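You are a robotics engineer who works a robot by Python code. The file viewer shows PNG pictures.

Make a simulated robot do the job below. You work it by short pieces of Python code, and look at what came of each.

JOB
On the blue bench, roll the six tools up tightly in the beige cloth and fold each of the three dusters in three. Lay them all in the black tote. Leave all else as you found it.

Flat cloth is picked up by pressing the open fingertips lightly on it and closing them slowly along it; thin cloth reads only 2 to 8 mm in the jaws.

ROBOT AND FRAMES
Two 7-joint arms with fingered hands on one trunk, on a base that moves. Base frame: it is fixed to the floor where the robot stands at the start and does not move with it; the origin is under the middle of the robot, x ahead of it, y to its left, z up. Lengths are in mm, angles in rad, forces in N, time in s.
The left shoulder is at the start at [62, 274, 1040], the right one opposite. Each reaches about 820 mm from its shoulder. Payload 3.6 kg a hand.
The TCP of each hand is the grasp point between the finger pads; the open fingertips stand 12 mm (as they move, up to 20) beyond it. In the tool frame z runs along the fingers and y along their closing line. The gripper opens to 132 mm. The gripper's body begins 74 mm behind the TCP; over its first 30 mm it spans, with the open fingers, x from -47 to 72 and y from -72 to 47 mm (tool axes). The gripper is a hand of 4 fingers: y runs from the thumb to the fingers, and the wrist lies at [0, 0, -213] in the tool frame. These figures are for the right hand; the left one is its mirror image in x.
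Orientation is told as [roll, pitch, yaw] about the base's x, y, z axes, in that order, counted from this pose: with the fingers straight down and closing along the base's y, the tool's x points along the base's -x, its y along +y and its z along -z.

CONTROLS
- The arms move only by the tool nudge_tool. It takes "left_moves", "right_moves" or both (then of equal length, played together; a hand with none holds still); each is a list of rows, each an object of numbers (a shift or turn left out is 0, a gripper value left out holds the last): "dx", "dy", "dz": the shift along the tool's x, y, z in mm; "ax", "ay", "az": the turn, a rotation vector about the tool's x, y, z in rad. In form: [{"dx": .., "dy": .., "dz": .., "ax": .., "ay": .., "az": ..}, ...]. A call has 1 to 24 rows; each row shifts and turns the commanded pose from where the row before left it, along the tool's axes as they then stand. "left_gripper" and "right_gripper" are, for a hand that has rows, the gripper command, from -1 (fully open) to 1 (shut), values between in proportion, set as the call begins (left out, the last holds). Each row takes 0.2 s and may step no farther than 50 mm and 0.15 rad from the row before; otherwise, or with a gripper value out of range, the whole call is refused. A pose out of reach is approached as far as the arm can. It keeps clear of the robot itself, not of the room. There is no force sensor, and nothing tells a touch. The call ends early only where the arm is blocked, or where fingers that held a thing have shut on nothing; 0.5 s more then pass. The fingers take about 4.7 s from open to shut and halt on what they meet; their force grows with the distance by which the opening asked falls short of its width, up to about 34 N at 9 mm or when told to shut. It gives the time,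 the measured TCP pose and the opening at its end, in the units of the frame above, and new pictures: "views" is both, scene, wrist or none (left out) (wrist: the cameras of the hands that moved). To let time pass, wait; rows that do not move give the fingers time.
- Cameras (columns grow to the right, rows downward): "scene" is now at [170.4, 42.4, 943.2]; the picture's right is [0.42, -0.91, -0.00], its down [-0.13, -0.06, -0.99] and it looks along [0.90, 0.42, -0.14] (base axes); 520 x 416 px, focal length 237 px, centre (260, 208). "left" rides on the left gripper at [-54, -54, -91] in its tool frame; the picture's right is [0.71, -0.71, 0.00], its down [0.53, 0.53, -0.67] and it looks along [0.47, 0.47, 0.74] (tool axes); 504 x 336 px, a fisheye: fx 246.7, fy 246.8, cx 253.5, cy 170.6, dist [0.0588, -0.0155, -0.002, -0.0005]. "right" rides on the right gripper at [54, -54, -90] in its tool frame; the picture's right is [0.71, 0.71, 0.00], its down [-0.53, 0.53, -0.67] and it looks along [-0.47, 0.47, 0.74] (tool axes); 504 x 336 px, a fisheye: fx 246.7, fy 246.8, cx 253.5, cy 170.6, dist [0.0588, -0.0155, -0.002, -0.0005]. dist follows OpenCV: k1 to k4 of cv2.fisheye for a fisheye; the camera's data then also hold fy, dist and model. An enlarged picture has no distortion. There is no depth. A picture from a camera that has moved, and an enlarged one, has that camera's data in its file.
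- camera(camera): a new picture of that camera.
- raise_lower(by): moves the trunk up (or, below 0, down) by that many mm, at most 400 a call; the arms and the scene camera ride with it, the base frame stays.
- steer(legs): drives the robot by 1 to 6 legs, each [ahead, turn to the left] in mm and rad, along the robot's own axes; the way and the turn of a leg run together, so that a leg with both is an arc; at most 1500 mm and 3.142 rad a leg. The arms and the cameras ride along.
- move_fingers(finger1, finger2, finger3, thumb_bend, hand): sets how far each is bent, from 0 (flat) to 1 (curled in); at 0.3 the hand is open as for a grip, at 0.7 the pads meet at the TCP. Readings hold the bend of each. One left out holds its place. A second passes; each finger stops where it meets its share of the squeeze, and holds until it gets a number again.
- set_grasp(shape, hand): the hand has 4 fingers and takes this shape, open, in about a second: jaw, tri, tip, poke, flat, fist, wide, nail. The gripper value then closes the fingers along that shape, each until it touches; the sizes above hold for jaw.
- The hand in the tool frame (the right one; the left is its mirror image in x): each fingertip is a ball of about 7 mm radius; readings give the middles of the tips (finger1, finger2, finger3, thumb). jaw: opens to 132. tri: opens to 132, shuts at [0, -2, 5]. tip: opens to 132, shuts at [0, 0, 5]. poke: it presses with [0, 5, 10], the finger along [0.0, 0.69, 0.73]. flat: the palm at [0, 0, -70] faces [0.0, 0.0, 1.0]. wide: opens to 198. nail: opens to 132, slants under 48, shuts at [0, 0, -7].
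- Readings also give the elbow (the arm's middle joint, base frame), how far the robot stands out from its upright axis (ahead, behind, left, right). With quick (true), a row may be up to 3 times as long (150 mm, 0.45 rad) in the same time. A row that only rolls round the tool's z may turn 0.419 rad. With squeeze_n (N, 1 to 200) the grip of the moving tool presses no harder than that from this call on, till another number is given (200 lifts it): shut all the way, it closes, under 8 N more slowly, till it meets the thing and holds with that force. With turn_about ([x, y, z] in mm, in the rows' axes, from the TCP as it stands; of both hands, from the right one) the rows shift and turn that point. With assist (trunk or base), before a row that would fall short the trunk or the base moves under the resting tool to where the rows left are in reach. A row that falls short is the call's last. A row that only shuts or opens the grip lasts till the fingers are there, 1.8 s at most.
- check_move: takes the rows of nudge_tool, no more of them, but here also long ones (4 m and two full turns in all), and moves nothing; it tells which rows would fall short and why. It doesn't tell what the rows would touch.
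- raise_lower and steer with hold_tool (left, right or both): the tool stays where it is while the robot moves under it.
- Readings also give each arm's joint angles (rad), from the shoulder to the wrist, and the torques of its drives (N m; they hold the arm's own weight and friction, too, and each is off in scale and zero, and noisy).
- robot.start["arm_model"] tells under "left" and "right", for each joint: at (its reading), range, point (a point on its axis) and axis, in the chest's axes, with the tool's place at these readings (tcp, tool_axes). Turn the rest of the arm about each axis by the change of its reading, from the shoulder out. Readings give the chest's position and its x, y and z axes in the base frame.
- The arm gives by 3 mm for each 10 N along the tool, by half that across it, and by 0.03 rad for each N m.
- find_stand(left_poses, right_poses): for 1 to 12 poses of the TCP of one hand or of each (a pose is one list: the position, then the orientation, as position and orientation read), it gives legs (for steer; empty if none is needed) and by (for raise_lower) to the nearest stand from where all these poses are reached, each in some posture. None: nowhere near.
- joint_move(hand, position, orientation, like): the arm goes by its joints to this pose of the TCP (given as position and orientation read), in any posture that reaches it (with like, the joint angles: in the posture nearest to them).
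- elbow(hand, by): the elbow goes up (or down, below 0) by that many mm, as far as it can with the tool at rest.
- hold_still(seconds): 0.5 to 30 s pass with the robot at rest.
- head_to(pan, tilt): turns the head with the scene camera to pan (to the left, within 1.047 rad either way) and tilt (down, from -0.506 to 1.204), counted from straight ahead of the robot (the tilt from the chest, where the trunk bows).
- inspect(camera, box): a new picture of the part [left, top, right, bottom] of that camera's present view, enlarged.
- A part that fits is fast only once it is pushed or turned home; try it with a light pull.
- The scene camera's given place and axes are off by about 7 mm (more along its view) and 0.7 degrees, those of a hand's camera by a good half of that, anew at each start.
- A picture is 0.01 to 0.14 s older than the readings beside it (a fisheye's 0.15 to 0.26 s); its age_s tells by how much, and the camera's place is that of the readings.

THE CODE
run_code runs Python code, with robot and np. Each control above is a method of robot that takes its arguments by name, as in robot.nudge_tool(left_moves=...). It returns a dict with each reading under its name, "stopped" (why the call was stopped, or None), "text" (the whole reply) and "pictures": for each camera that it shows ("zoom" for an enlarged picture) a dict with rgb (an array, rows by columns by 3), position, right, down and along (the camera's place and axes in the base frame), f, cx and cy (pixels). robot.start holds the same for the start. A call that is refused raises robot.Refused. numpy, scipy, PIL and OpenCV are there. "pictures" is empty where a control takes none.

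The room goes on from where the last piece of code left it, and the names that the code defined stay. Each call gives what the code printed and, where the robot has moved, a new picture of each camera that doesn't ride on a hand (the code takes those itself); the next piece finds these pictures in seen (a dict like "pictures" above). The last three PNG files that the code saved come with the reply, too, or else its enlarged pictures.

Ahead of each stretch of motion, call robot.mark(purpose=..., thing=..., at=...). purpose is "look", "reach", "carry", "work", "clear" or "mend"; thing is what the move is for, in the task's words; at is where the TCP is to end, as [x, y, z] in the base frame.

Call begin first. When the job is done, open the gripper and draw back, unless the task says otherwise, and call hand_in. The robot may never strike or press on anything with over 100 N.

Request:
begin()

```text
The code runs in /workdir/runs/start0.
time: 0.0
left_position: [386.5, 290.9, 1016.1]
left_orientation: [-0.005, 0.0, 0.003]
left_gripper_width: 132.0
left_shape: jaw
left_bend: [0.3, 0.3, 0.3, 0.3]
left_fingertips: [[-73.0, 0.0, 5.7], [-0.1, 72.9, 5.5], [73.5, -0.5, 4.9], [0.2, -73.4, 5.5]]
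left_joint angles: [2.044, 1.461, -1.414, 1.99, -1.031, 1.705, -0.576]
left_joint torques: [8.25, 1.11, 4.39, -2.05, -0.06, -0.1, -0.17]
left_elbow: [209.0, 515.0, 1176.0]
right_position: [293.7, -15.0, 944.1]
right_orientation: [0.009, -0.002, 0.002]
right_gripper_width: 132.0
right_shape: jaw
right_bend: [0.3, 0.3, 0.3, 0.3]
right_fingertips: [[72.6, 0.7, 5.1], [0.2, 72.3, 5.1], [-71.7, 0.0, 4.8], [-0.5, -72.5, 5.3]]
right_joint angles: [1.923, 0.579, -1.138, 2.033, 1.932, -1.599, 0.325]
right_joint torques: [7.65, 5.08, 4.8, -1.89, 0.05, 0.06, -0.22]
right_elbow: [358.2, -298.1, 1137.9]
trunk travel left (down, up): [-292.0, 384.0]
robot x, y, heading: [-1.2, -5.9, 0.002]
stands out: [470.0, 260.0, 580.0, 360.0]
chest position: [22.4, 0.0, 1014.4]
chest axes: [[0.9947, 0.0, -0.1027], [0.0, 1.0, 0.0], [0.1027, 0.0, 0.9947]]
head pan, tilt: [0.435, 0.143]
at 0 s; pictures: scene
```

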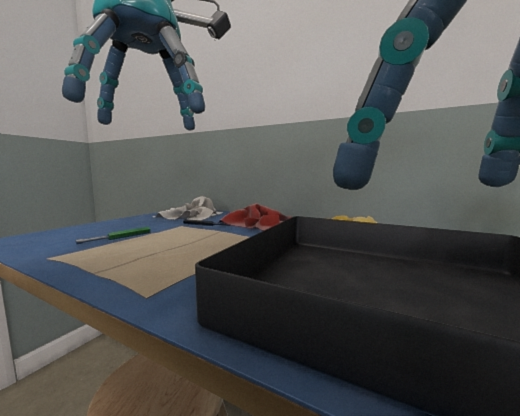

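```python
from PIL import Image
import json
print(robot.start.keys())
print(robot.start['arm_model'])
def save(p,name,scale=1):
    im=Image.fromarray(p['rgb'])
    if scale!=1: im=im.resize((int(im.width*scale),int(im.height*scale)),Image.LANCZOS)
    im.save(name)
for c in ['left','right']:
    r=robot.camera(camera=c)
    p=r['pictures'][c]
    print({k:v for k,v in p.items() if k!='rgb'})
    save(p,c+'.png',2)
print({k:v for k,v in robot.start['pictures']['scene'].items() if k!='rgb'})
print(r['text'])
print([m for m in dir(robot) if not m.startswith('_')])
```

```text
dict_keys(['stopped', 'text', 'time', 'left_position', 'left_orientation', 'left_gripper_width', 'left_shape', 'left_bend', 'left_fingertips', 'left_joint angles', 'left_joint torques', 'left_elbow', 'right_position', 'right_orientation', 'right_gripper_width', 'right_shape', 'right_bend', 'right_fingertips', 'right_joint angles', 'right_joint torques', 'right_elbow', 'trunk travel left (down, up)', 'robot x, y, heading', 'stands out', 'chest position', 'chest axes', 'head pan, tilt', 'pictures', 'arm_model'])
{'left': {'at': [2.04378, 1.46032, -1.41424, 1.99037, -1.03184, 1.70466, -0.57683], 'range': [[-1.15192, 2.96706], [-0.40143, 2.56563], [-2.56563, 2.56563], [0.03491, 2.51327], [-2.86234, 2.86234], [-2.00713, 2.00713], [-3.00197, 3.00197]], 'point': [[18.9, 214.5, 1.4], [36.8, 273.9, 29.4], [70.0, 350.9, 71.1], [169.0, 514.7, 180.2], [235.7, 453.9, 214.8], [338.8, 291.8, 252.8], [344.5, 291.5, 198.1]], 'axis': [[0.0003, -0.9553, -0.2956], [-0.4564, -0.2631, 0.85], [-0.3549, -0.8222, -0.445], [0.578, 0.1812, -0.7957], [-0.5265, 0.8277, -0.194], [0.8317, 0.5488, 0.0841], [-0.1042, 0.0056, 0.9945]], 'slides': [False, False, False, False, False, False, False], 'tcp': [361.0, 290.6, 41.1], 'tool_axes':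 [[-0.9945, -0.0042, -0.1042], [-0.0035, 1.0, -0.006], [0.1042, -0.0056, -0.9945]]}, 'right': {'at': [1.9237, 0.57962, -1.13761, 2.03331, 1.93156, -1.59837, 0.32498], 'range': [[-1.15192, 2.96706], [-0.40143, 2.56563], [-2.56563, 2.56563], [0.03491, 2.51327], [-2.86234, 2.86234], [-2.00713, 2.00713], [-3.00197, 3.00197]], 'point': [[18.9, -214.6, 1.4], [37.8, -274.7, 27.3], [122.2, -290.1, 64.7], [321.7, -297.8, 157.9], [316.7, -202.2, 171.1], [253.6, -16.8, 171.4], [259.5, -16.3, 116.7]], 'axis': [[-0.0003, -0.9554, 0.2955], [0.3465, -0.2773, -0.8961], [0.9016, -0.1654, 0.3998], [-0.4232, -0.1456, 0.8943], [-0.322, 0.9467, 0.0017], [0.9418, 0.3201, 0.1031], [0.1059, 0.0087, -0.9943]], 'slides': [False, False, False, False, False, False, False], 'tcp': [276.2, -14.9, -40.3], 'tool_axes': [[-0.9944, -0.001, -0.1059], [-0.0019, 1.0, 0.0086], [0.1059, 0.0087, -0.9943]]}}
{'position': array([ 438.8,  237.8, 1107.1]), 'right': array([-0.7049, -0.7093,  0.0046]), 'down': array([-0.5279,  0.5288,  0.6646]), 'along': array([-0.4738,  0.4661, -0.7472]), 'f': 246.7, 'cx': 253.5, 'cy': 170.6, 'fy': 246.8, 'dist': array([ 0.0588, -0.0155, -0.002 , -0.0005]), 'model': 'fisheye', 'age_s': 0.205}
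{'position': array([ 239.1,  -67.9, 1034.2]), 'right': array([-0.7072,  0.707 ,  0.0039]), 'down': array([0.5246, 0.521 , 0.6733]), 'along': array([ 0.474 ,  0.4782, -0.7393]), 'f': 246.7, 'cx': 253.5, 'cy': 170.6, 'fy': 246.8, 'dist': array([ 0.0588, -0.0155, -0.002 , -0.0005]), 'model': 'fisheye', 'age_s': 0.179}
{'position': array([170.4,  42.4, 943.2]), 'right': array([ 4.206e-01, -9.072e-01, -3.000e-04]), 'down': array([-0.13  , -0.0599, -0.9897]), 'along': array([ 0.8979,  0.4163, -0.1431]), 'f': 236.9, 'cx': 260.0, 'cy': 208.0, 'age_s': 0.044}
taken
['Refused', 'start']
at 0 s; pictures: left.png, right.png
```

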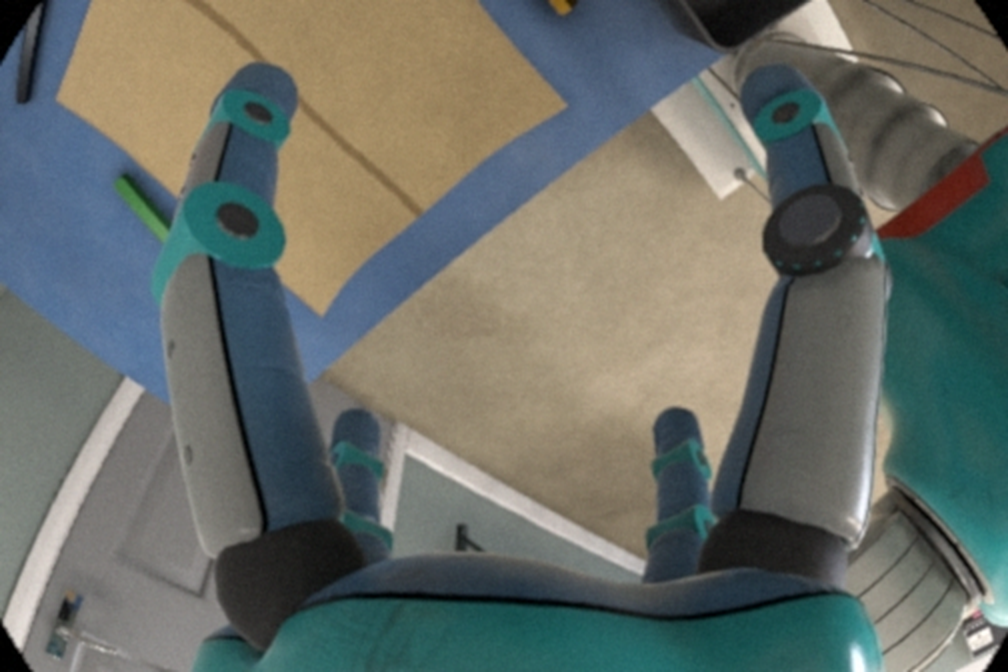

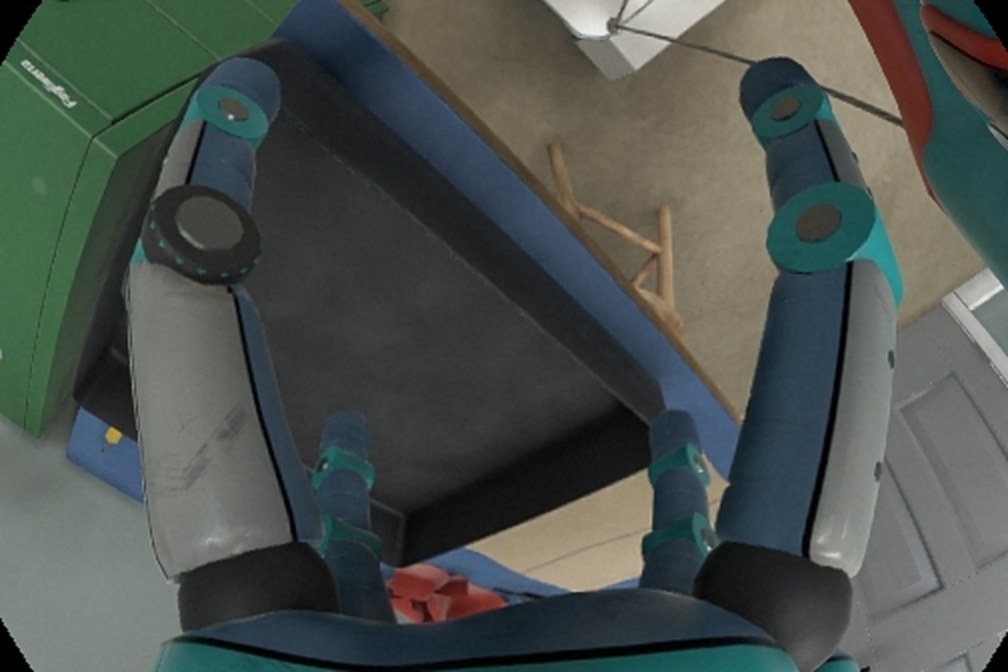

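```python
robot.mark(purpose="look", thing="the blue bench", at=[386,291,1366])
r=robot.raise_lower(by=350)
print(r['text'])
r=robot.head_to(pan=0.3,tilt=0.75)
print(r['text'])
p=r['pictures']['scene']; save(p,'s.png',2)
print({k:v for k,v in p.items() if k!='rgb'})
```

```text
time: 4.8
left_position: [386.7, 290.5, 1365.3]
left_orientation: [-0.003, 0.0, 0.005]
left_gripper_width: 132.0
left_shape: jaw
left_bend: [0.3, 0.3, 0.3, 0.3]
left_fingertips: [[-73.0, 0.0, 5.7], [-0.1, 72.9, 5.5], [73.5, -0.5, 4.9], [0.2, -73.4, 5.5]]
left_joint angles: [1.518, 1.276, -0.866, 1.897, -1.182, 1.943, -0.499]
left_joint torques: [10.29, 4.01, 4.43, -1.37, 0.04, -0.02, -0.18]
left_elbow: [233.9, 509.1, 1464.9]
right_position: [294.1, -14.8, 1293.0]
right_orientation: [0.007, -0.002, 0.002]
right_gripper_width: 132.0
right_shape: jaw
right_bend: [0.3, 0.3, 0.3, 0.3]
right_fingertips: [[72.6, 0.7, 5.1], [0.2, 72.3, 5.1], [-71.7, 0.0, 4.8], [-0.5, -72.5, 5.3]]
right_joint angles: [1.702, 0.499, -1.03, 1.967, 1.84, -1.737, 0.288]
right_joint torques: [8.24, 5.07, 4.93, -1.56, 0.21, 0.01, -0.26]
right_elbow: [346.1, -295.0, 1451.0]
trunk travel left (down, up): [-642.0, 34.0]
robot x, y, heading: [-1.2, -5.9, 0.002]
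stands out: [470.0, 260.0, 580.0, 360.0]
chest position: [1.2, -0.0, 1364.2]
chest axes: [[1.0, 0.0, -0.0012], [0.0, 1.0, 0.0], [0.0012, 0.0, 1.0]]
head pan, tilt: [0.435, 0.143]
time: 6.2
left_position: [386.6, 290.5, 1365.7]
left_orientation: [-0.003, 0.002, 0.005]
left_gripper_width: 132.0
left_shape: jaw
left_bend: [0.3, 0.3, 0.3, 0.3]
left_fingertips: [[-73.0, 0.0, 5.7], [-0.1, 72.9, 5.5], [73.5, -0.5, 4.9], [0.2, -73.4, 5.5]]
left_joint angles: [1.518, 1.276, -0.867, 1.897, -1.18, 1.943, -0.499]
left_joint torques: [9.95, 4.61, 4.54, -1.11, -0.06, -0.09, -0.16]
left_elbow: [233.9, 509.1, 1464.9]
right_position: [294.1, -14.8, 1294.0]
right_orientation: [0.007, -0.002, 0.002]
right_gripper_width: 132.0
right_shape: jaw
right_bend: [0.3, 0.3, 0.3, 0.3]
right_fingertips: [[72.6, 0.7, 5.1], [0.2, 72.3, 5.1], [-71.7, 0.0, 4.8], [-0.5, -72.5, 5.3]]
right_joint angles: [1.703, 0.499, -1.03, 1.965, 1.841, -1.737, 0.288]
right_joint torques: [7.67, 5.1, 5.02, -1.59, 0.02, 0.13, -0.16]
right_elbow: [345.9, -295.1, 1451.9]
trunk travel left (down, up): [-642.0, 34.0]
robot x, y, heading: [-1.2, -5.9, 0.002]
stands out: [470.0, 260.0, 580.0, 360.0]
chest position: [1.1, 0.1, 1364.2]
chest axes: [[1.0, 0.0, -0.0012], [0.0, 1.0, 0.0], [0.0012, 0.0, 1.0]]
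head pan, tilt: [0.302, 0.75]
{'position': array([ 160.9,   26.4, 1240.4]), 'right': array([ 2.968e-01, -9.550e-01, -2.000e-04]), 'down': array([-0.6516, -0.2023, -0.7311]), 'along': array([ 0.6981,  0.2171, -0.6823]), 'f': 236.9, 'cx': 260.0, 'cy': 208.0, 'age_s': 0.031}
at 6 s; pictures: scene, s.png
```

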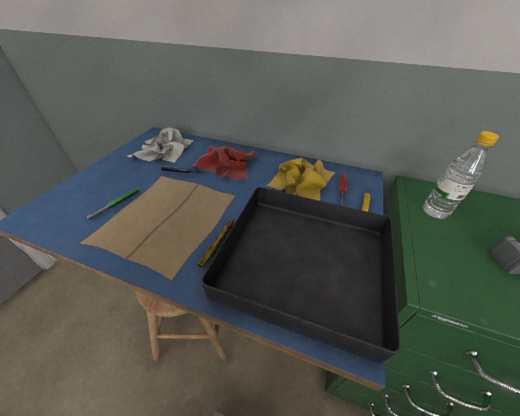

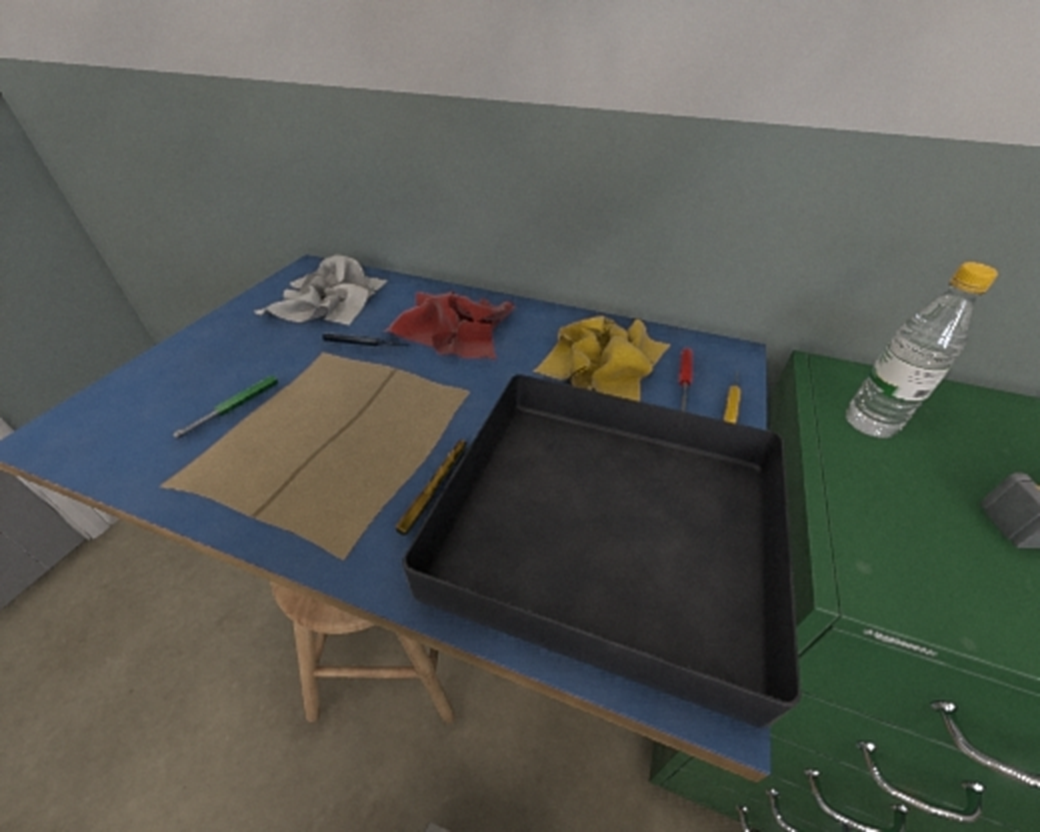

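```python
P0=robot.start['pictures']['scene']; P1=r['pictures']['scene']
Z={}
for n,b in dict(a=[60,110,260,270],b=[220,130,400,274],c=[170,190,270,290]).items():
    rr=robot.inspect(camera='scene',box=b)
    Z[n]=rr['pictures']['zoom']; print({k:v for k,v in Z[n].items() if k!='rgb'},Z[n]['rgb'].shape)
    save(Z[n],n+'.png',2)
```

```text
{'position': array([ 160.9,   26.4, 1240.4]), 'right': array([ 2.968e-01, -9.550e-01, -2.000e-04]), 'down': array([-0.6516, -0.2023, -0.7311]), 'along': array([ 0.6981,  0.2171, -0.6823]), 'f': 615.9, 'cx': 520.0, 'cy': 254.8, 'age_s': 0.031} (416, 520, 3)
{'position': array([ 160.9,   26.4, 1240.4]), 'right': array([ 2.968e-01, -9.550e-01, -2.000e-04]), 'down': array([-0.6516, -0.2023, -0.7311]), 'along': array([ 0.6981,  0.2171, -0.6823]), 'f': 684.3, 'cx': 115.6, 'cy': 225.3, 'age_s': 0.031} (416, 520, 3)
{'position': array([ 160.9,   26.4, 1240.4]), 'right': array([ 2.968e-01, -9.550e-01, -2.000e-04]), 'down': array([-0.6516, -0.2023, -0.7311]), 'along': array([ 0.6981,  0.2171, -0.6823]), 'f': 985.4, 'cx': 426.4, 'cy': 74.9, 'age_s': 0.031} (416, 520, 3)
at 6 s; pictures: a.png, b.png, c.png
```

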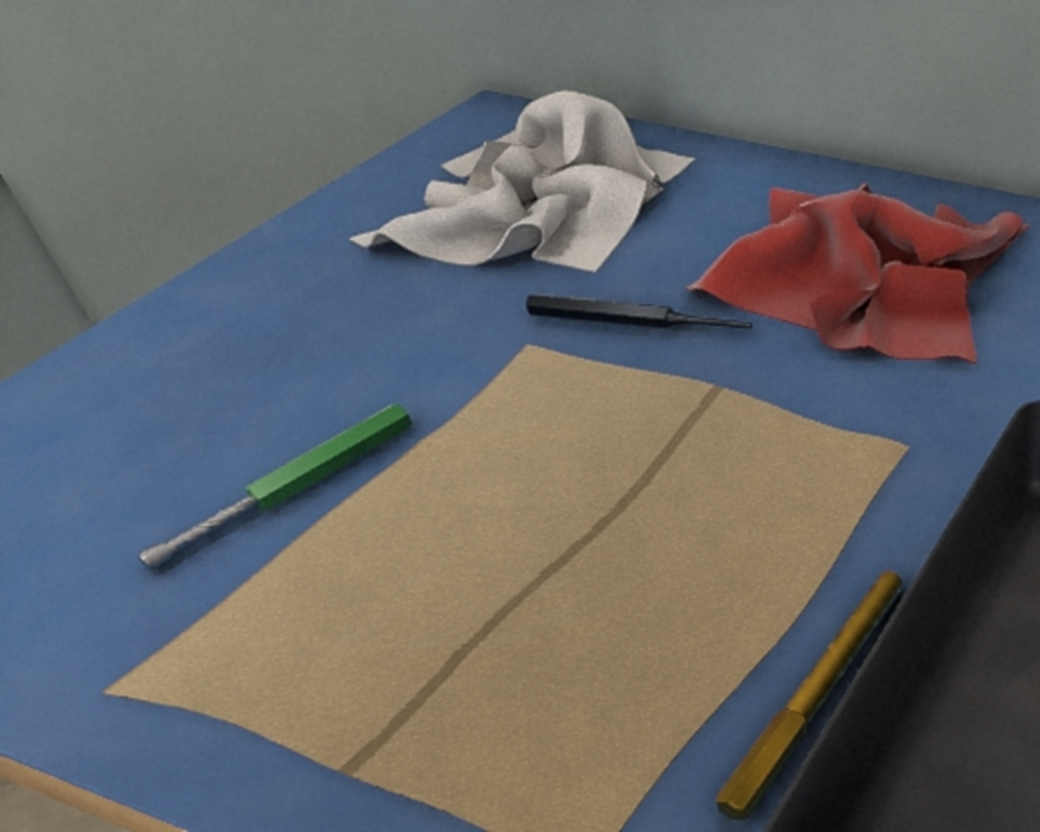

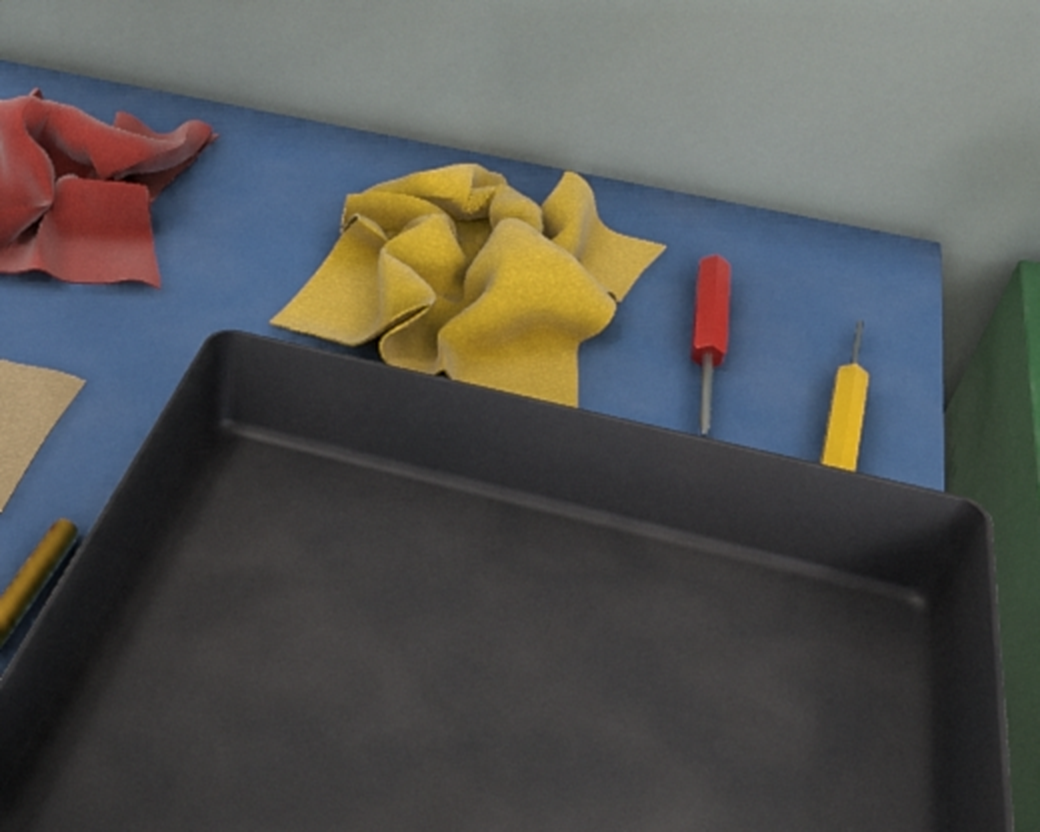

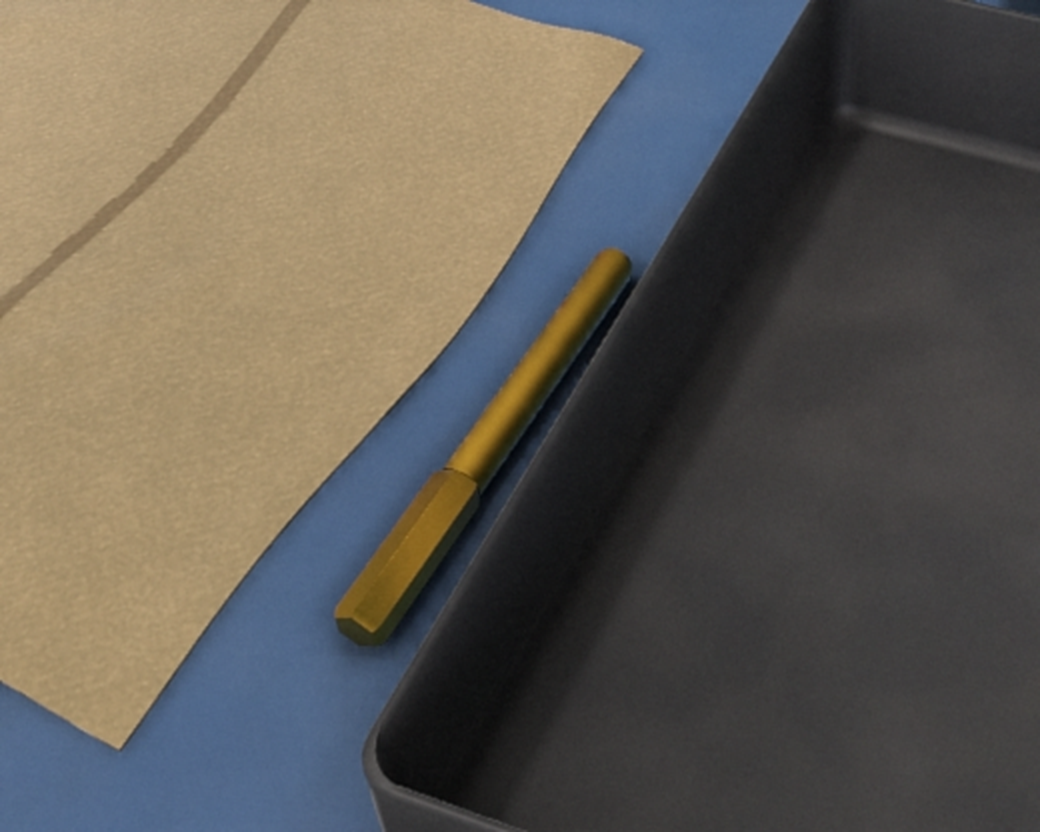

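```python
import cv2
from scipy.spatial.transform import Rotation as Rot
def ray(p,u,v):
    if p.get('model')=='fisheye':
        K=np.array([[p['f'],0,p['cx']],[0,p['fy'],p['cy']],[0,0,1.]])
        x=(u-p['cx'])/p['f']; y=(v-p['cy'])/p['fy']; td=np.hypot(x,y); th=td; k=p['dist']
        for i in range(20):
            th=td/(1+k[0]*th**2+k[1]*th**4+k[2]*th**6+k[3]*th**8)
        s=np.sin(th)/max(td,1e-9)
        d=p['right']*x*s+p['down']*y*s+p['along']*np.cos(th)
    else:
        d=p['right']*(u-p['cx'])/p['f']+p['down']*(v-p['cy'])/p['f']+p['along']
    return np.array(p['position'],float),d/np.linalg.norm(d)
def onz(p,u,v,z):
    o,d=ray(p,u,v); return o+d*(z-o[2])/d[2]
def proj(p,X):
    X=np.asarray(X,float); D=X-p['position']
    x=D@p['right'];y=D@p['down'];z=D@p['along']
    if p.get('model')=='fisheye':
        rr=np.hypot(x,y); th=np.arctan2(rr,z); k=p['dist']
        td=th*(1+k[0]*th**2+k[1]*th**4+k[2]*th**6+k[3]*th**8)
        return np.stack([p['cx']+p['f']*td*x/np.maximum(rr,1e-9),p['cy']+p['fy']*td*y/np.maximum(rr,1e-9)],-1)
    z=np.where(z>1,z,np.nan)
    return np.stack([p['cx']+p['f']*x/z,p['cy']+p['f']*y/z],-1)
def tri(*obs):
    A=np.zeros((3,3));b=np.zeros(3);R=[]
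    for p,u,v in obs:
        o,d=ray(p,u,v);M=np.eye(3)-np.outer(d,d);A+=M;b+=M@o;R.append((o,M))
    X=np.linalg.solve(A,b)
    return X.round(1),[round(float(np.linalg.norm(M@(X-o))),1) for o,M in R]
np.set_printoptions(suppress=True,precision=3)
print(tri((P0,146,297),(P1,171.5,279.5)))
print(tri((P0,47,259),(P1,81.5,243)))
print(tri((P0,76,241),(P1,87.5,217.5)))
print(tri((P0,197,263),(P1,203,281)))
print(tri((P0,296,216),(P1,258,188)))
H={}
for c in ['left','right']:
    H[c]=robot.camera(camera=c)['pictures'][c]; save(H[c],c+'.png',2)
```

```text
(array([352.8, 277.5, 797.6]), [0.5, 0.5])
(array([370. , 532.4, 800. ]), [1.8, 1.8])
(array([436.7, 575.8, 808.5]), [1.0, 1.0])
(array([340. , 187.5, 859.4]), [0.5, 0.5])
(array([621.2, 173.7, 860.1]), [1.1, 1.1])
at 6 s; pictures: left.png, right.png
```

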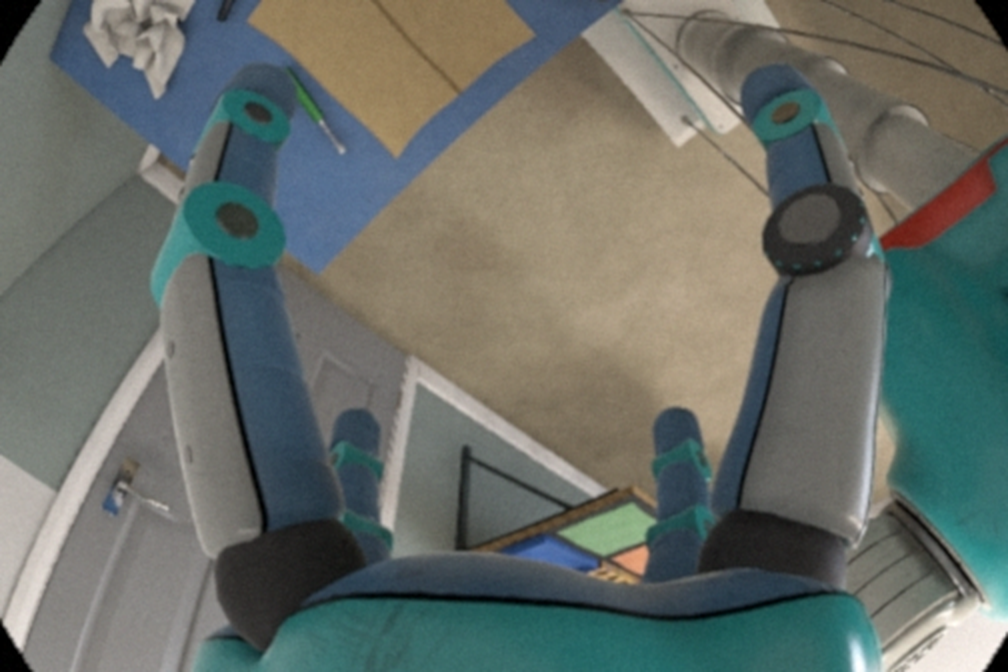

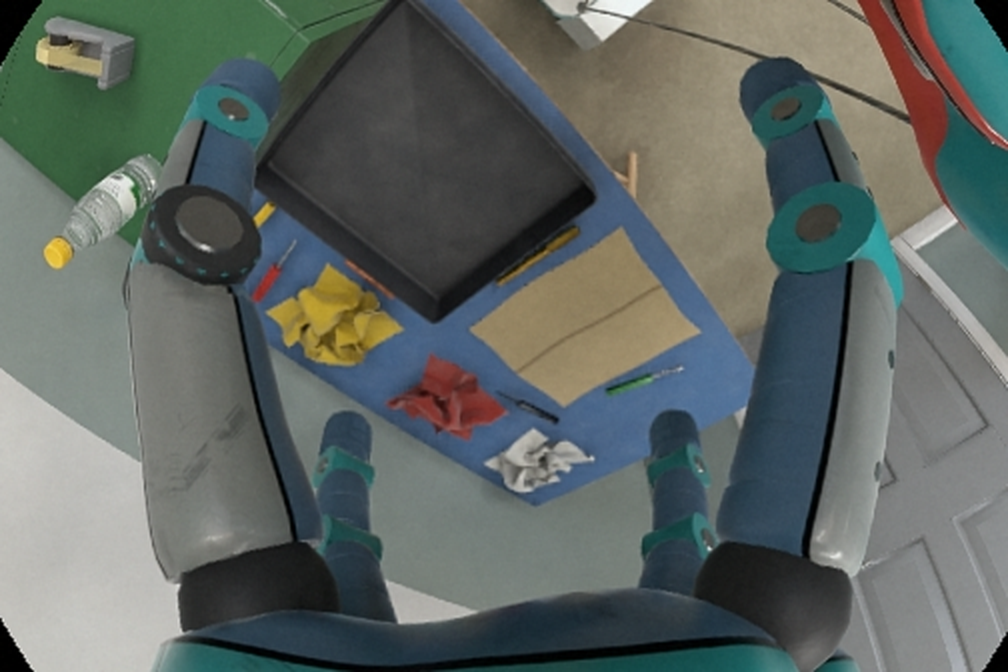

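```python
from PIL import ImageDraw
def ortho(p,z,xr,yr,s=1.0,grid=50,name=None):
    # image up = +x, left = +y
    xs=np.arange(xr[1],xr[0],-1/s); ys=np.arange(yr[1],yr[0],-1/s)
    Y,X=np.meshgrid(ys,xs); W=np.stack([X,Y,np.full_like(X,z)],-1)
    uv=np.nan_to_num(proj(p,W),nan=-10).astype(np.float32)
    im=cv2.remap(p['rgb'],uv[...,0]-0.5,uv[...,1]-0.5,cv2.INTER_CUBIC)
    I=Image.fromarray(im)
    if grid:
        d=ImageDraw.Draw(I,'RGBA')
        for x in range(int(np.ceil(xr[0]/grid))*grid,int(xr[1]),grid):
            v=(xr[1]-x)*s; d.line([0,v,I.width,v],fill=(255,255,255,60)); d.text((2,v-11),str(x),fill=(255,255,0,255))
        for y in range(int(np.ceil(yr[0]/grid))*grid,int(yr[1]),grid):
            u=(yr[1]-y)*s; d.line([u,0,u,I.height],fill=(255,255,255,60)); d.text((u+2,2),str(y),fill=(255,255,0,255))
    if name: I.save(name)
    return I
print(tri((P1,171.5,279.5),(H['right'],622/2,227/2),(H['left'],535/2,37/2)))
print(tri((P1,81.5,243),(H['right'],700/2,333/2),(H['left'],398/2,158/2)))
ortho(P1,800,(200,950),(-350,850),1.1,name='o1.png')
ortho(H['right'],800,(200,950),(-350,850),1.1,name='o2.png')
rr=robot.inspect(camera='right',box=[110,90,230,190]); save(rr['pictures']['zoom'],'z.png',2); Z['r']=rr['pictures']['zoom']
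```

```text
(array([353.3, 271. , 802.7]), [5.0, 2.3, 2.8])
(array([370.5, 513. , 810.9]), [6.7, 4.3, 2.6])
at 6 s; pictures: o1.png, o2.png, z.png
```

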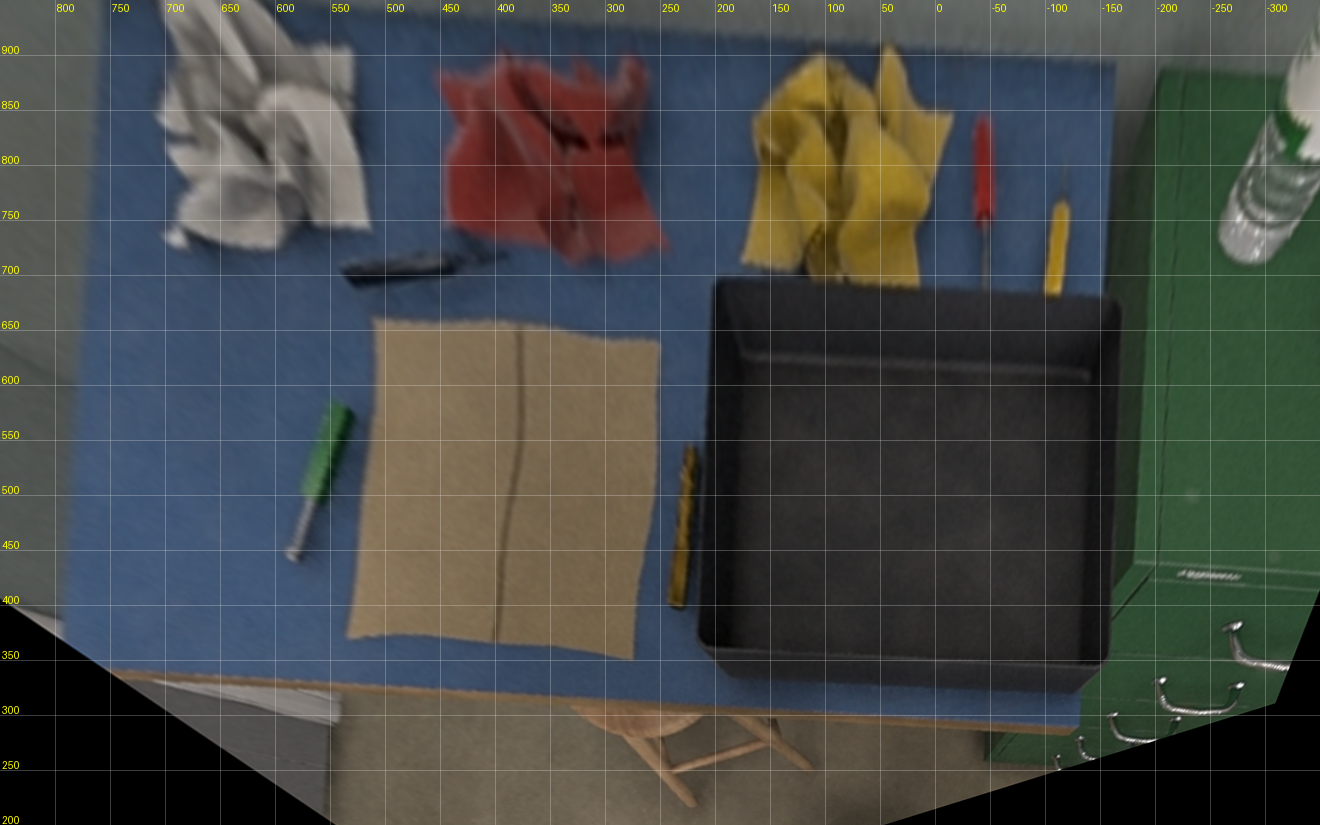

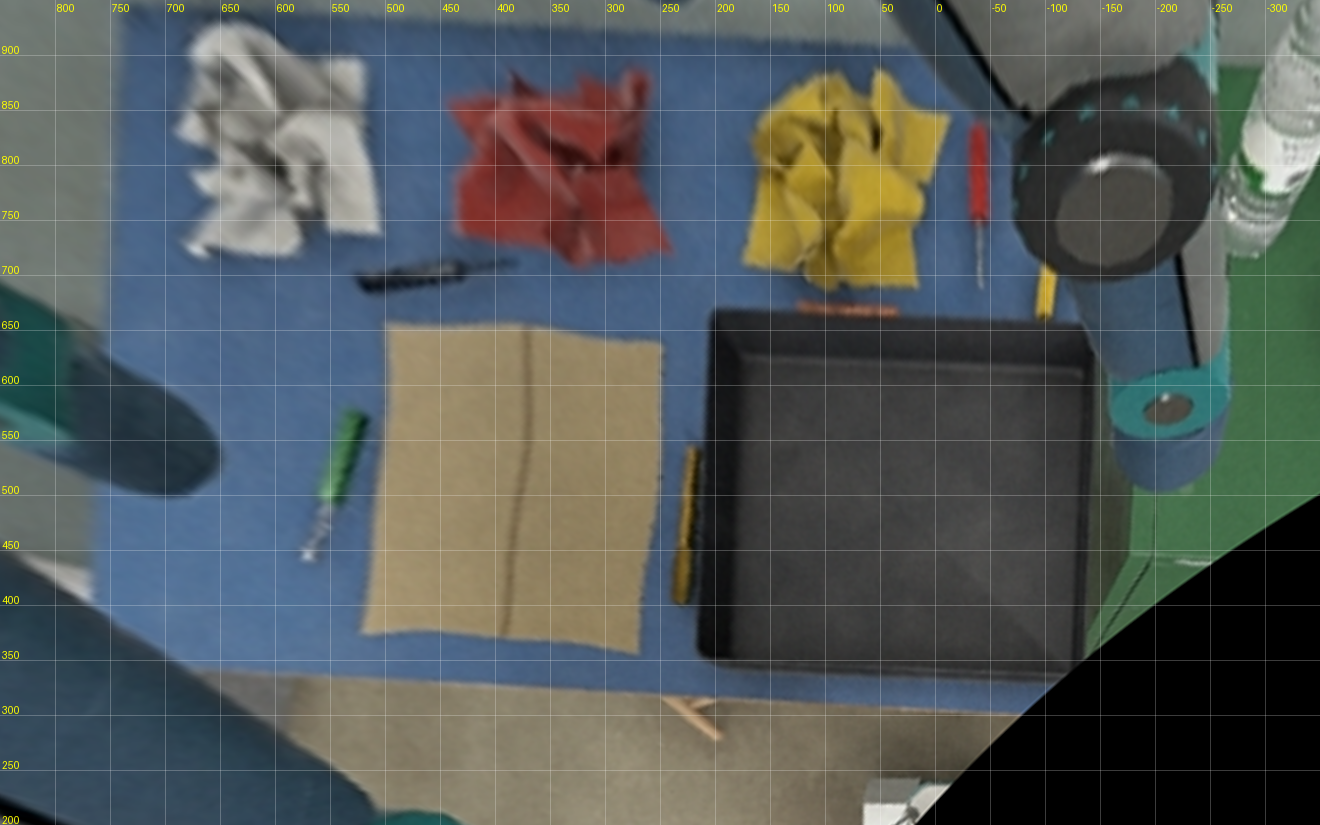

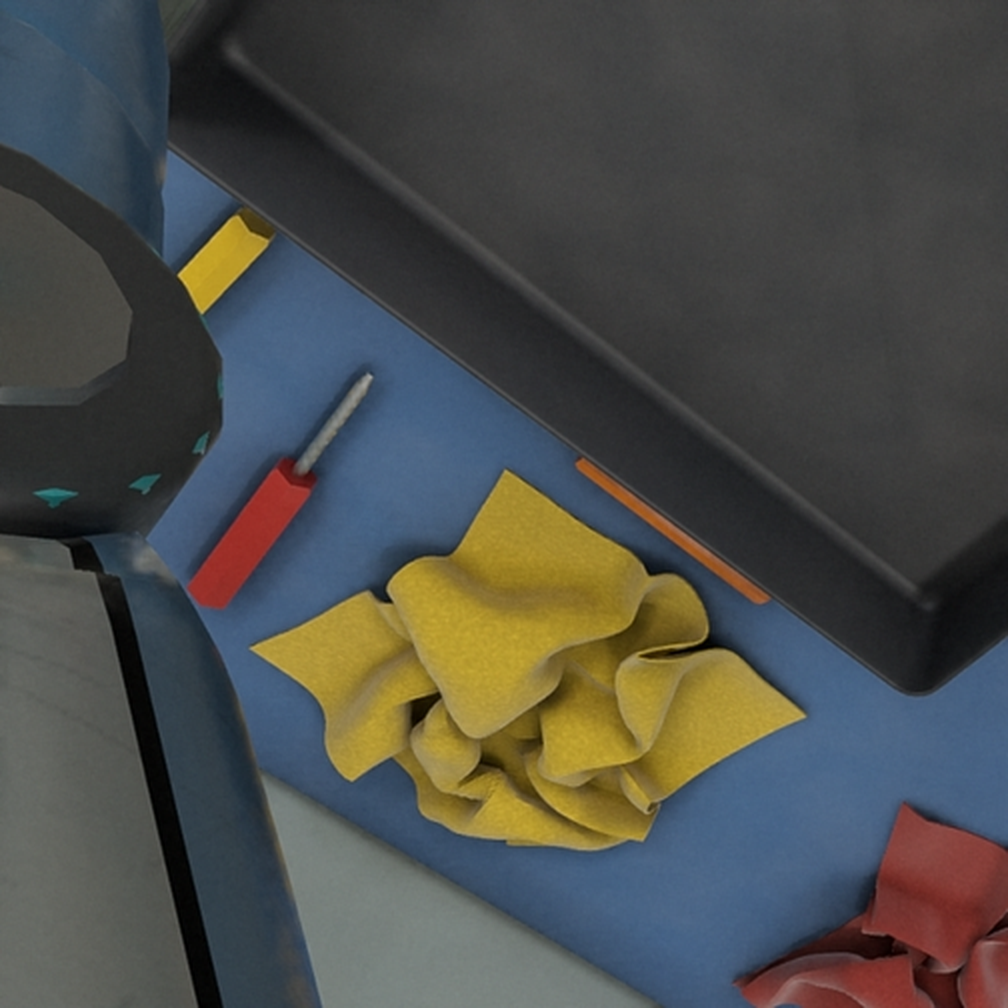

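```python
for uv in [(155.5,360),(224,360),(217,325)]: print('stool leg',onz(P1,*uv,0))
print('stool seat',[onz(P1,u,v,450).round() for u,v in [(136,293),(150,312),(165,317),(185,313)]])
print('cab',onz(P1,326,390,0))
HL0=Image.open('left.png')
ortho(H['left'],0,(-900,1000),(-500,1500),0.5,grid=100,name='o1.png')
ortho(H['right'],0,(-900,1000),(-900,1100),0.5,grid=100,name='o2.png')
ortho(P1,0,(-100,1200),(-900,1500),0.5,grid=100,name='o3.png')
for L,R in [([[795,-42,810,0,0,0]],None),([[850,620,810,0,0,0]],None)]:
    pass
print(robot.find_stand(right_poses=[[795,-42,810,0,0,0],[720,-110,810,0,0,0],[660,80,810,0,0,1.57],[440,390,810,0,0,1.57]])['text'])
print(robot.find_stand(left_poses=[[795,-42,810,0,0,0],[720,-110,810,0,0,0],[660,80,810,0,0,1.57],[440,390,810,0,0,1.57]])['text'])
print(robot.find_stand(left_poses=[[360,480,810,0,0,0],[700,480,810,0,0,0]],right_poses=[[360,300,810,0,0,0],[700,300,810,0,0,0]])['text'])
```

```text
stool leg [321.536 574.322   0.   ]
stool leg [413.985 276.799   0.   ]
stool leg [544.212 371.806   0.   ]
stool seat [array([419., 566., 450.]), array([377., 477., 450.]), array([378., 420., 450.]), array([409., 364., 450.])]
cab [ 440.275 -177.384    0.   ]
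legs: [[0.0, 0.785], [212.1, 0.0], [0.0, -0.262]]
by: -300.0
legs: [[0.0, -0.785], [212.1, 0.0], [0.0, 0.262]]
by: -300.0
legs: [[0.0, 0.983], [270.4, 0.0], [0.0, -0.721]]
by: -300.0
at 6 s; pictures: scene, o1.png, o2.png, o3.png
```

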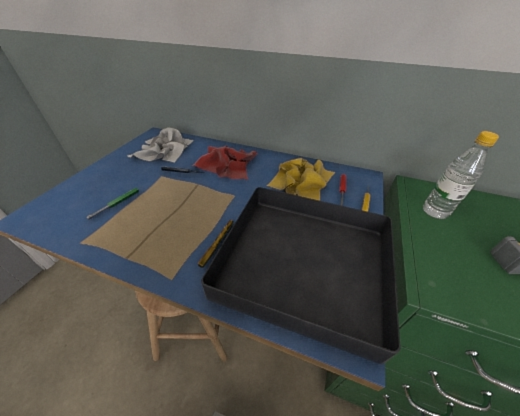

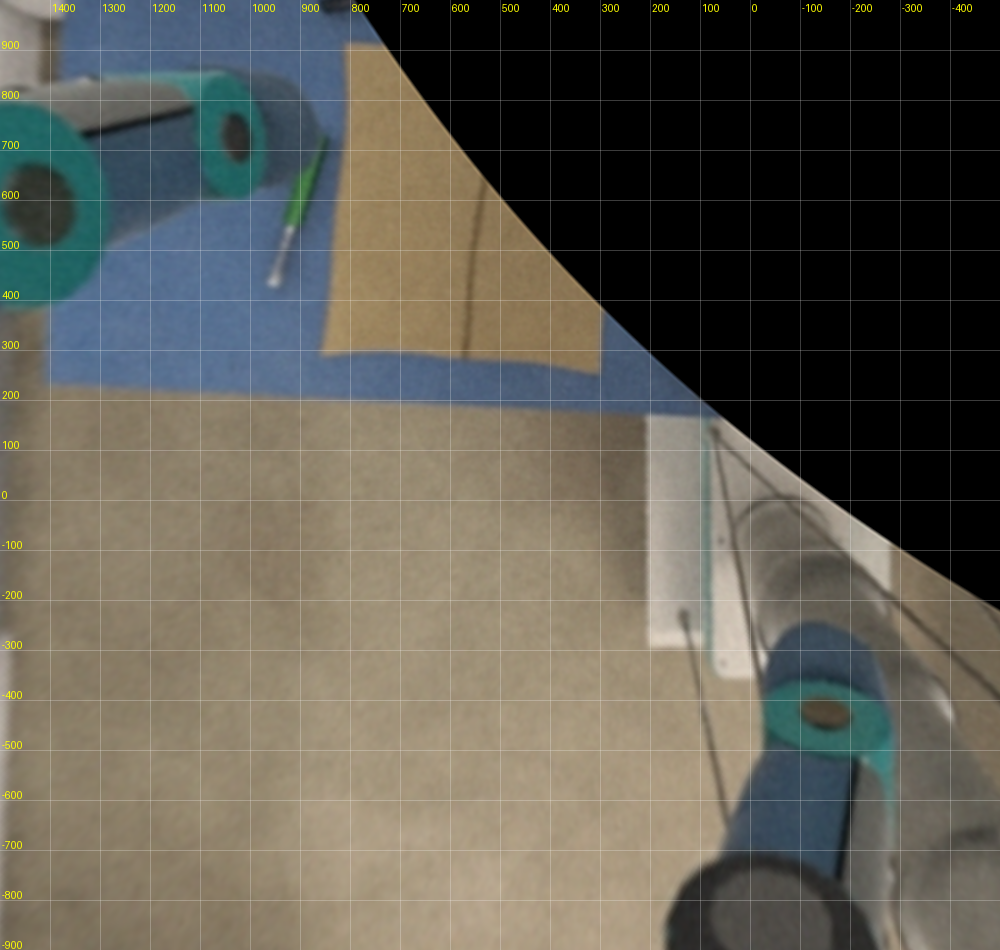

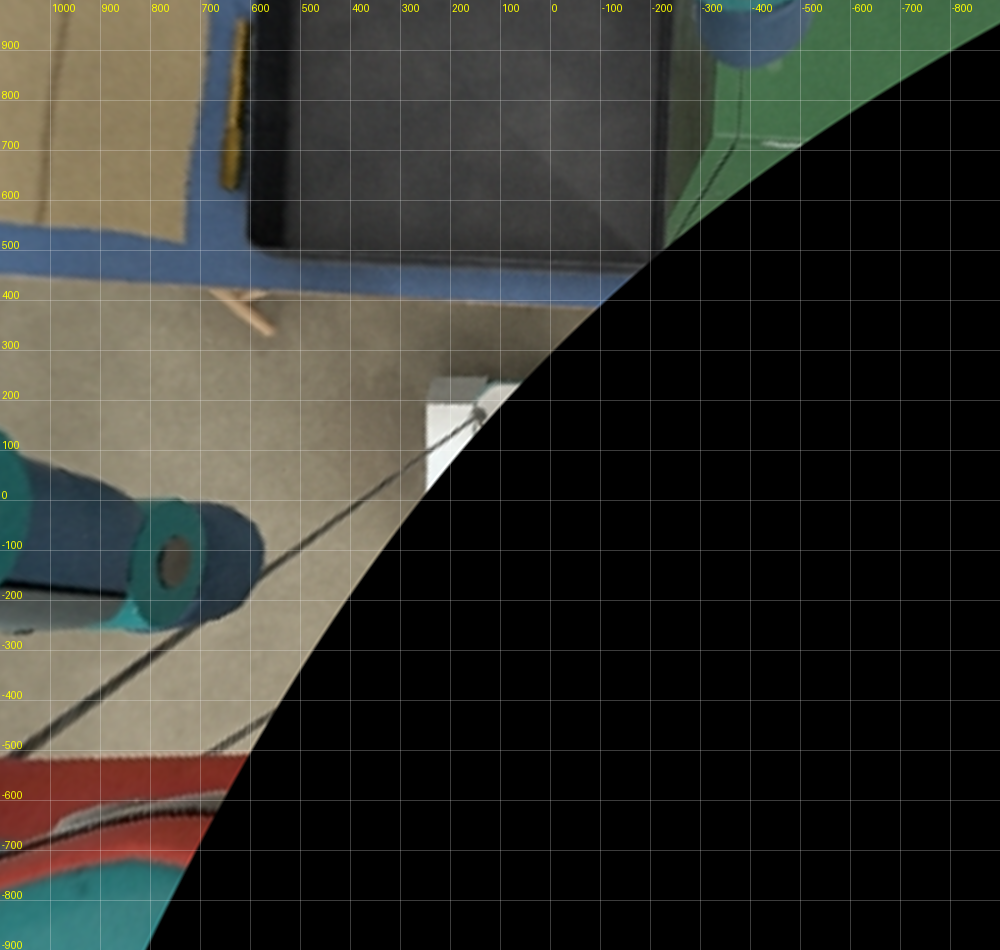

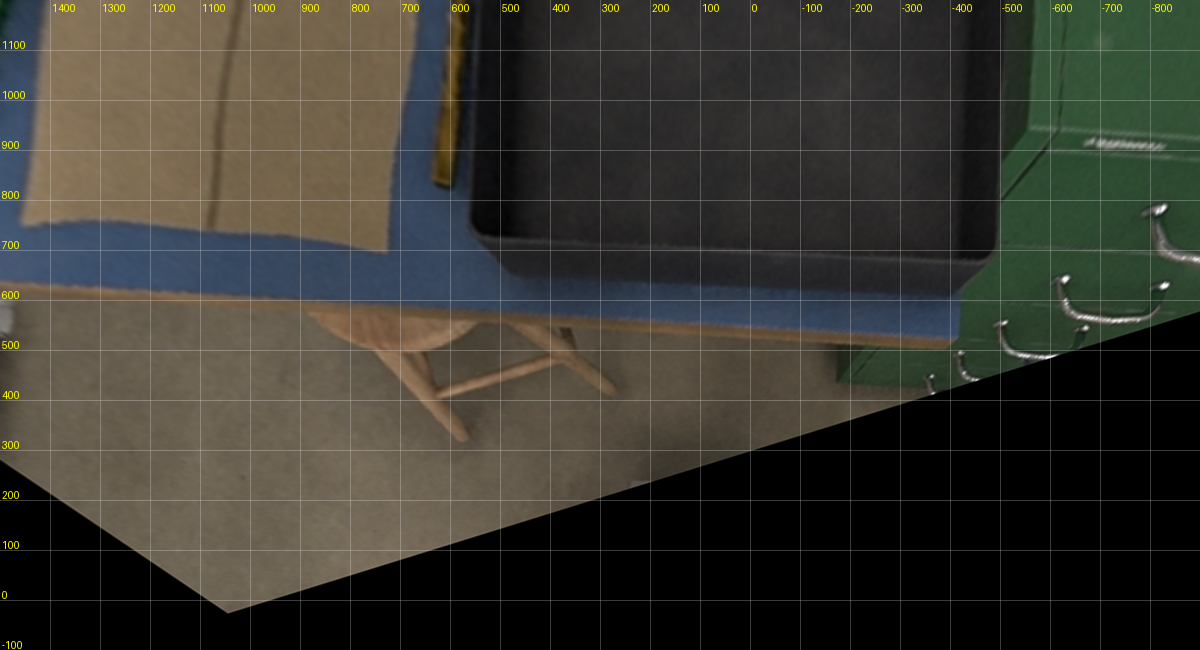

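```python
AM=robot.start['arm_model']
R0=np.diag([-1.,1,-1])
def Rof(o): return Rot.from_euler('xyz',o).as_matrix()@R0
def oof(R): return Rot.from_matrix(R@R0.T).as_euler('xyz')
def fk(h,q,full=False):
    m=AM[h]; R=np.eye(3); t=np.zeros(3); pts=[];axs=[]
    for i in range(7):
        a=np.array(m['axis'][i]);a/=np.linalg.norm(a);p=np.array(m['point'][i])
        pts.append(R@p+t);axs.append(R@a)
        Ri=Rot.from_rotvec(a*(q[i]-m['at'][i])).as_matrix()
        t=R@(p-Ri@p)+t; R=R@Ri
    P=R@np.array(m['tcp'])+t; T=R@np.array(m['tool_axes']).T
    return (P,T,np.array(pts),np.array(axs)) if full else (P,T)
last=r
for h in ['left','right']:
    P,T=fk(h,r[h+'_joint angles']); C=np.array(r['chest axes']).T
    print(C@P+r['chest position'],r[h+'_position'],oof(C@T),r[h+'_orientation'])
def chest(bx,by,hd,z):
    f=max(0,(1364-z)/350)**2
    Rz=Rot.from_euler('z',hd).as_matrix()
    return np.array([bx,by,0])+Rz@np.array([2+21*f,0,z]), Rz@Rot.from_euler('y',0.1*f).as_matrix()
def ik(h,Pw,Rw,ch,q0,it=80,mg=0.08):
    c,C=ch; Pt=C.T@(np.array(Pw)-c); Tt=C.T@Rw
    q=np.array(q0,float); lo,hi=np.array(AM[h]['range']).T; mid=(lo+hi)/2
    for i in range(it):
        P,T,pts,axs=fk(h,q,True)
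        e=np.r_[(Pt-P)/300,Rot.from_matrix(Tt@T.T).as_rotvec()]
        if np.linalg.norm(e)<1e-3: break
        J=np.vstack([np.cross(axs,P-pts).T/300,axs.T])
        w=np.ones(7)
        for k in range(2):
            Jw=J*w; dq=w*(Jw.T@np.linalg.solve(Jw@Jw.T+0.003*np.eye(6),e))
            bad=((q+dq>hi-mg)&(dq>0))|((q+dq<lo+mg)&(dq<0))
            if not bad.any(): break
            w[bad]=0.02
        dq*=min(1,0.3/np.abs(dq).max()); q=np.clip(q+dq,lo+mg,hi-mg)
    return q,round(float(np.linalg.norm(Pt-P)),1),round(float(np.linalg.norm(e[3:])),3)
qL=r['left_joint angles'];qR=r['right_joint angles']
T_=dict(red=('right',[770,-42,808],0),yel=('right',[715,-108,808],0),org=('right',[660,80,808],1.57),gold=('right',[460,230,808],0),
 clothR=('right',[480,390,820],1.57),clothL=('left',[480,390,820],-1.57),green=('left',[520,555,808],0),black=('left',[703,475,808],-1.57),blackR=('right',[703,475,808],1.57),
 farL=('left',[645,440,808],0),farR=('right',[640,320,808],0),nearL=('left',[375,460,808],0),nearR=('right',[370,340,808],0))
for st in [(130,280,0.3),(100,280,0.15),(100,300,0.0),(140,200,0.2),(150,170,0.3)]:
  for z in [1100,1200]:
    print(st,z,{k:ik(h,P,Rof([0,0,y]),chest(*st,z),qL if h=='left' else qR)[1] for k,(h,P,y) in T_.items()})
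rr=robot.inspect(camera='scene',box=[125,280,245,376]); save(rr['pictures']['zoom'],'z.png',2); Z['st']=rr['pictures']['zoom']
```

```text
[ 385.265  290.749 1367.329] [386.6, 290.5, 1365.7] [-0.003  0.001  0.005] [-0.003, 0.002, 0.005]
[ 293.179  -14.679 1295.628] [294.1, -14.8, 1294.0] [ 0.007 -0.003  0.   ] [0.007, -0.002, 0.002]
(130, 280, 0.3) 1100 {'red': 0.2, 'yel': 0.0, 'org': 0.0, 'gold': 0.0, 'clothR': 0.0, 'clothL': 0.0, 'green': 0.0, 'black': 10.4, 'blackR': 20.9, 'farL': 0.2, 'farR': 0.0, 'nearL': 0.0, 'nearR': 0.0}
(130, 280, 0.3) 1200 {'red': 0.2, 'yel': 0.2, 'org': 0.1, 'gold': 0.0, 'clothR': 0.0, 'clothL': 0.0, 'green': 0.1, 'black': 35.3, 'blackR': 47.4, 'farL': 0.1, 'farR': 0.0, 'nearL': 0.0, 'nearR': 0.0}
(100, 280, 0.15) 1100 {'red': 0.0, 'yel': 0.0, 'org': 0.0, 'gold': 0.0, 'clothR': 0.0, 'clothL': 0.0, 'green': 0.0, 'black': 1.5, 'blackR': 66.5, 'farL': 0.3, 'farR': 0.1, 'nearL': 0.0, 'nearR': 0.2}
(100, 280, 0.15) 1200 {'red': 10.5, 'yel': 0.1, 'org': 0.1, 'gold': 0.0, 'clothR': 0.1, 'clothL': 0.0, 'green': 0.1, 'black': 28.3, 'blackR': 88.4, 'farL': 0.2, 'farR': 0.0, 'nearL': 0.0, 'nearR': 0.1}
(100, 300, 0.0) 1100 {'red': 18.0, 'yel': 0.0, 'org': 0.1, 'gold': 0.0, 'clothR': 0.2, 'clothL': 0.0, 'green': 0.0, 'black': 0.2, 'blackR': 87.7, 'farL': 0.2, 'farR': 0.0, 'nearL': 0.1, 'nearR': 0.0}
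(100, 300, 0.0) 1200 {'red': 41.5, 'yel': 9.9, 'org': 0.0, 'gold': 0.2, 'clothR': 0.0, 'clothL': 0.1, 'green': 0.1, 'black': 0.1, 'blackR': 111.6, 'farL': 0.1, 'farR': 4.5, 'nearL': 0.0, 'nearR': 0.1}
(140, 200, 0.2) 1100 {'red': 0.2, 'yel': 0.0, 'org': 0.0, 'gold': 0.2, 'clothR': 0.0, 'clothL': 0.0, 'green': 0.0, 'black': 0.1, 'blackR': 81.4, 'farL': 0.3, 'farR': 0.1, 'nearL': 1.8, 'nearR': 0.0}
(140, 200, 0.2) 1200 {'red': 0.0, 'yel': 0.1, 'org': 0.0, 'gold': 0.2, 'clothR': 0.2, 'clothL': 0.0, 'green': 0.1, 'black': 5.0, 'blackR': 102.9, 'farL': 0.1, 'farR': 0.1, 'nearL': 0.0, 'nearR': 0.1}
(150, 170, 0.3) 1100 {'red': 0.1, 'yel': 0.0, 'org': 0.0, 'gold': 0.2, 'clothR': 0.0, 'clothL': 0.0, 'green': 0.0, 'black': 0.1, 'blackR': 70.8, 'farL': 0.0, 'farR': 0.0, 'nearL': 0.2, 'nearR': 0.0}
(150, 170, 0.3) 1200 {'red': 0.1, 'yel': 0.0, 'org': 0.0, 'gold': 0.2, 'clothR': 0.1, 'clothL': 0.0, 'green': 0.0, 'black': 21.0, 'blackR': 95.9, 'farL': 0.3, 'farR': 0.2, 'nearL': 0.0, 'nearR': 0.1}
at 6 s; pictures: z.png
```

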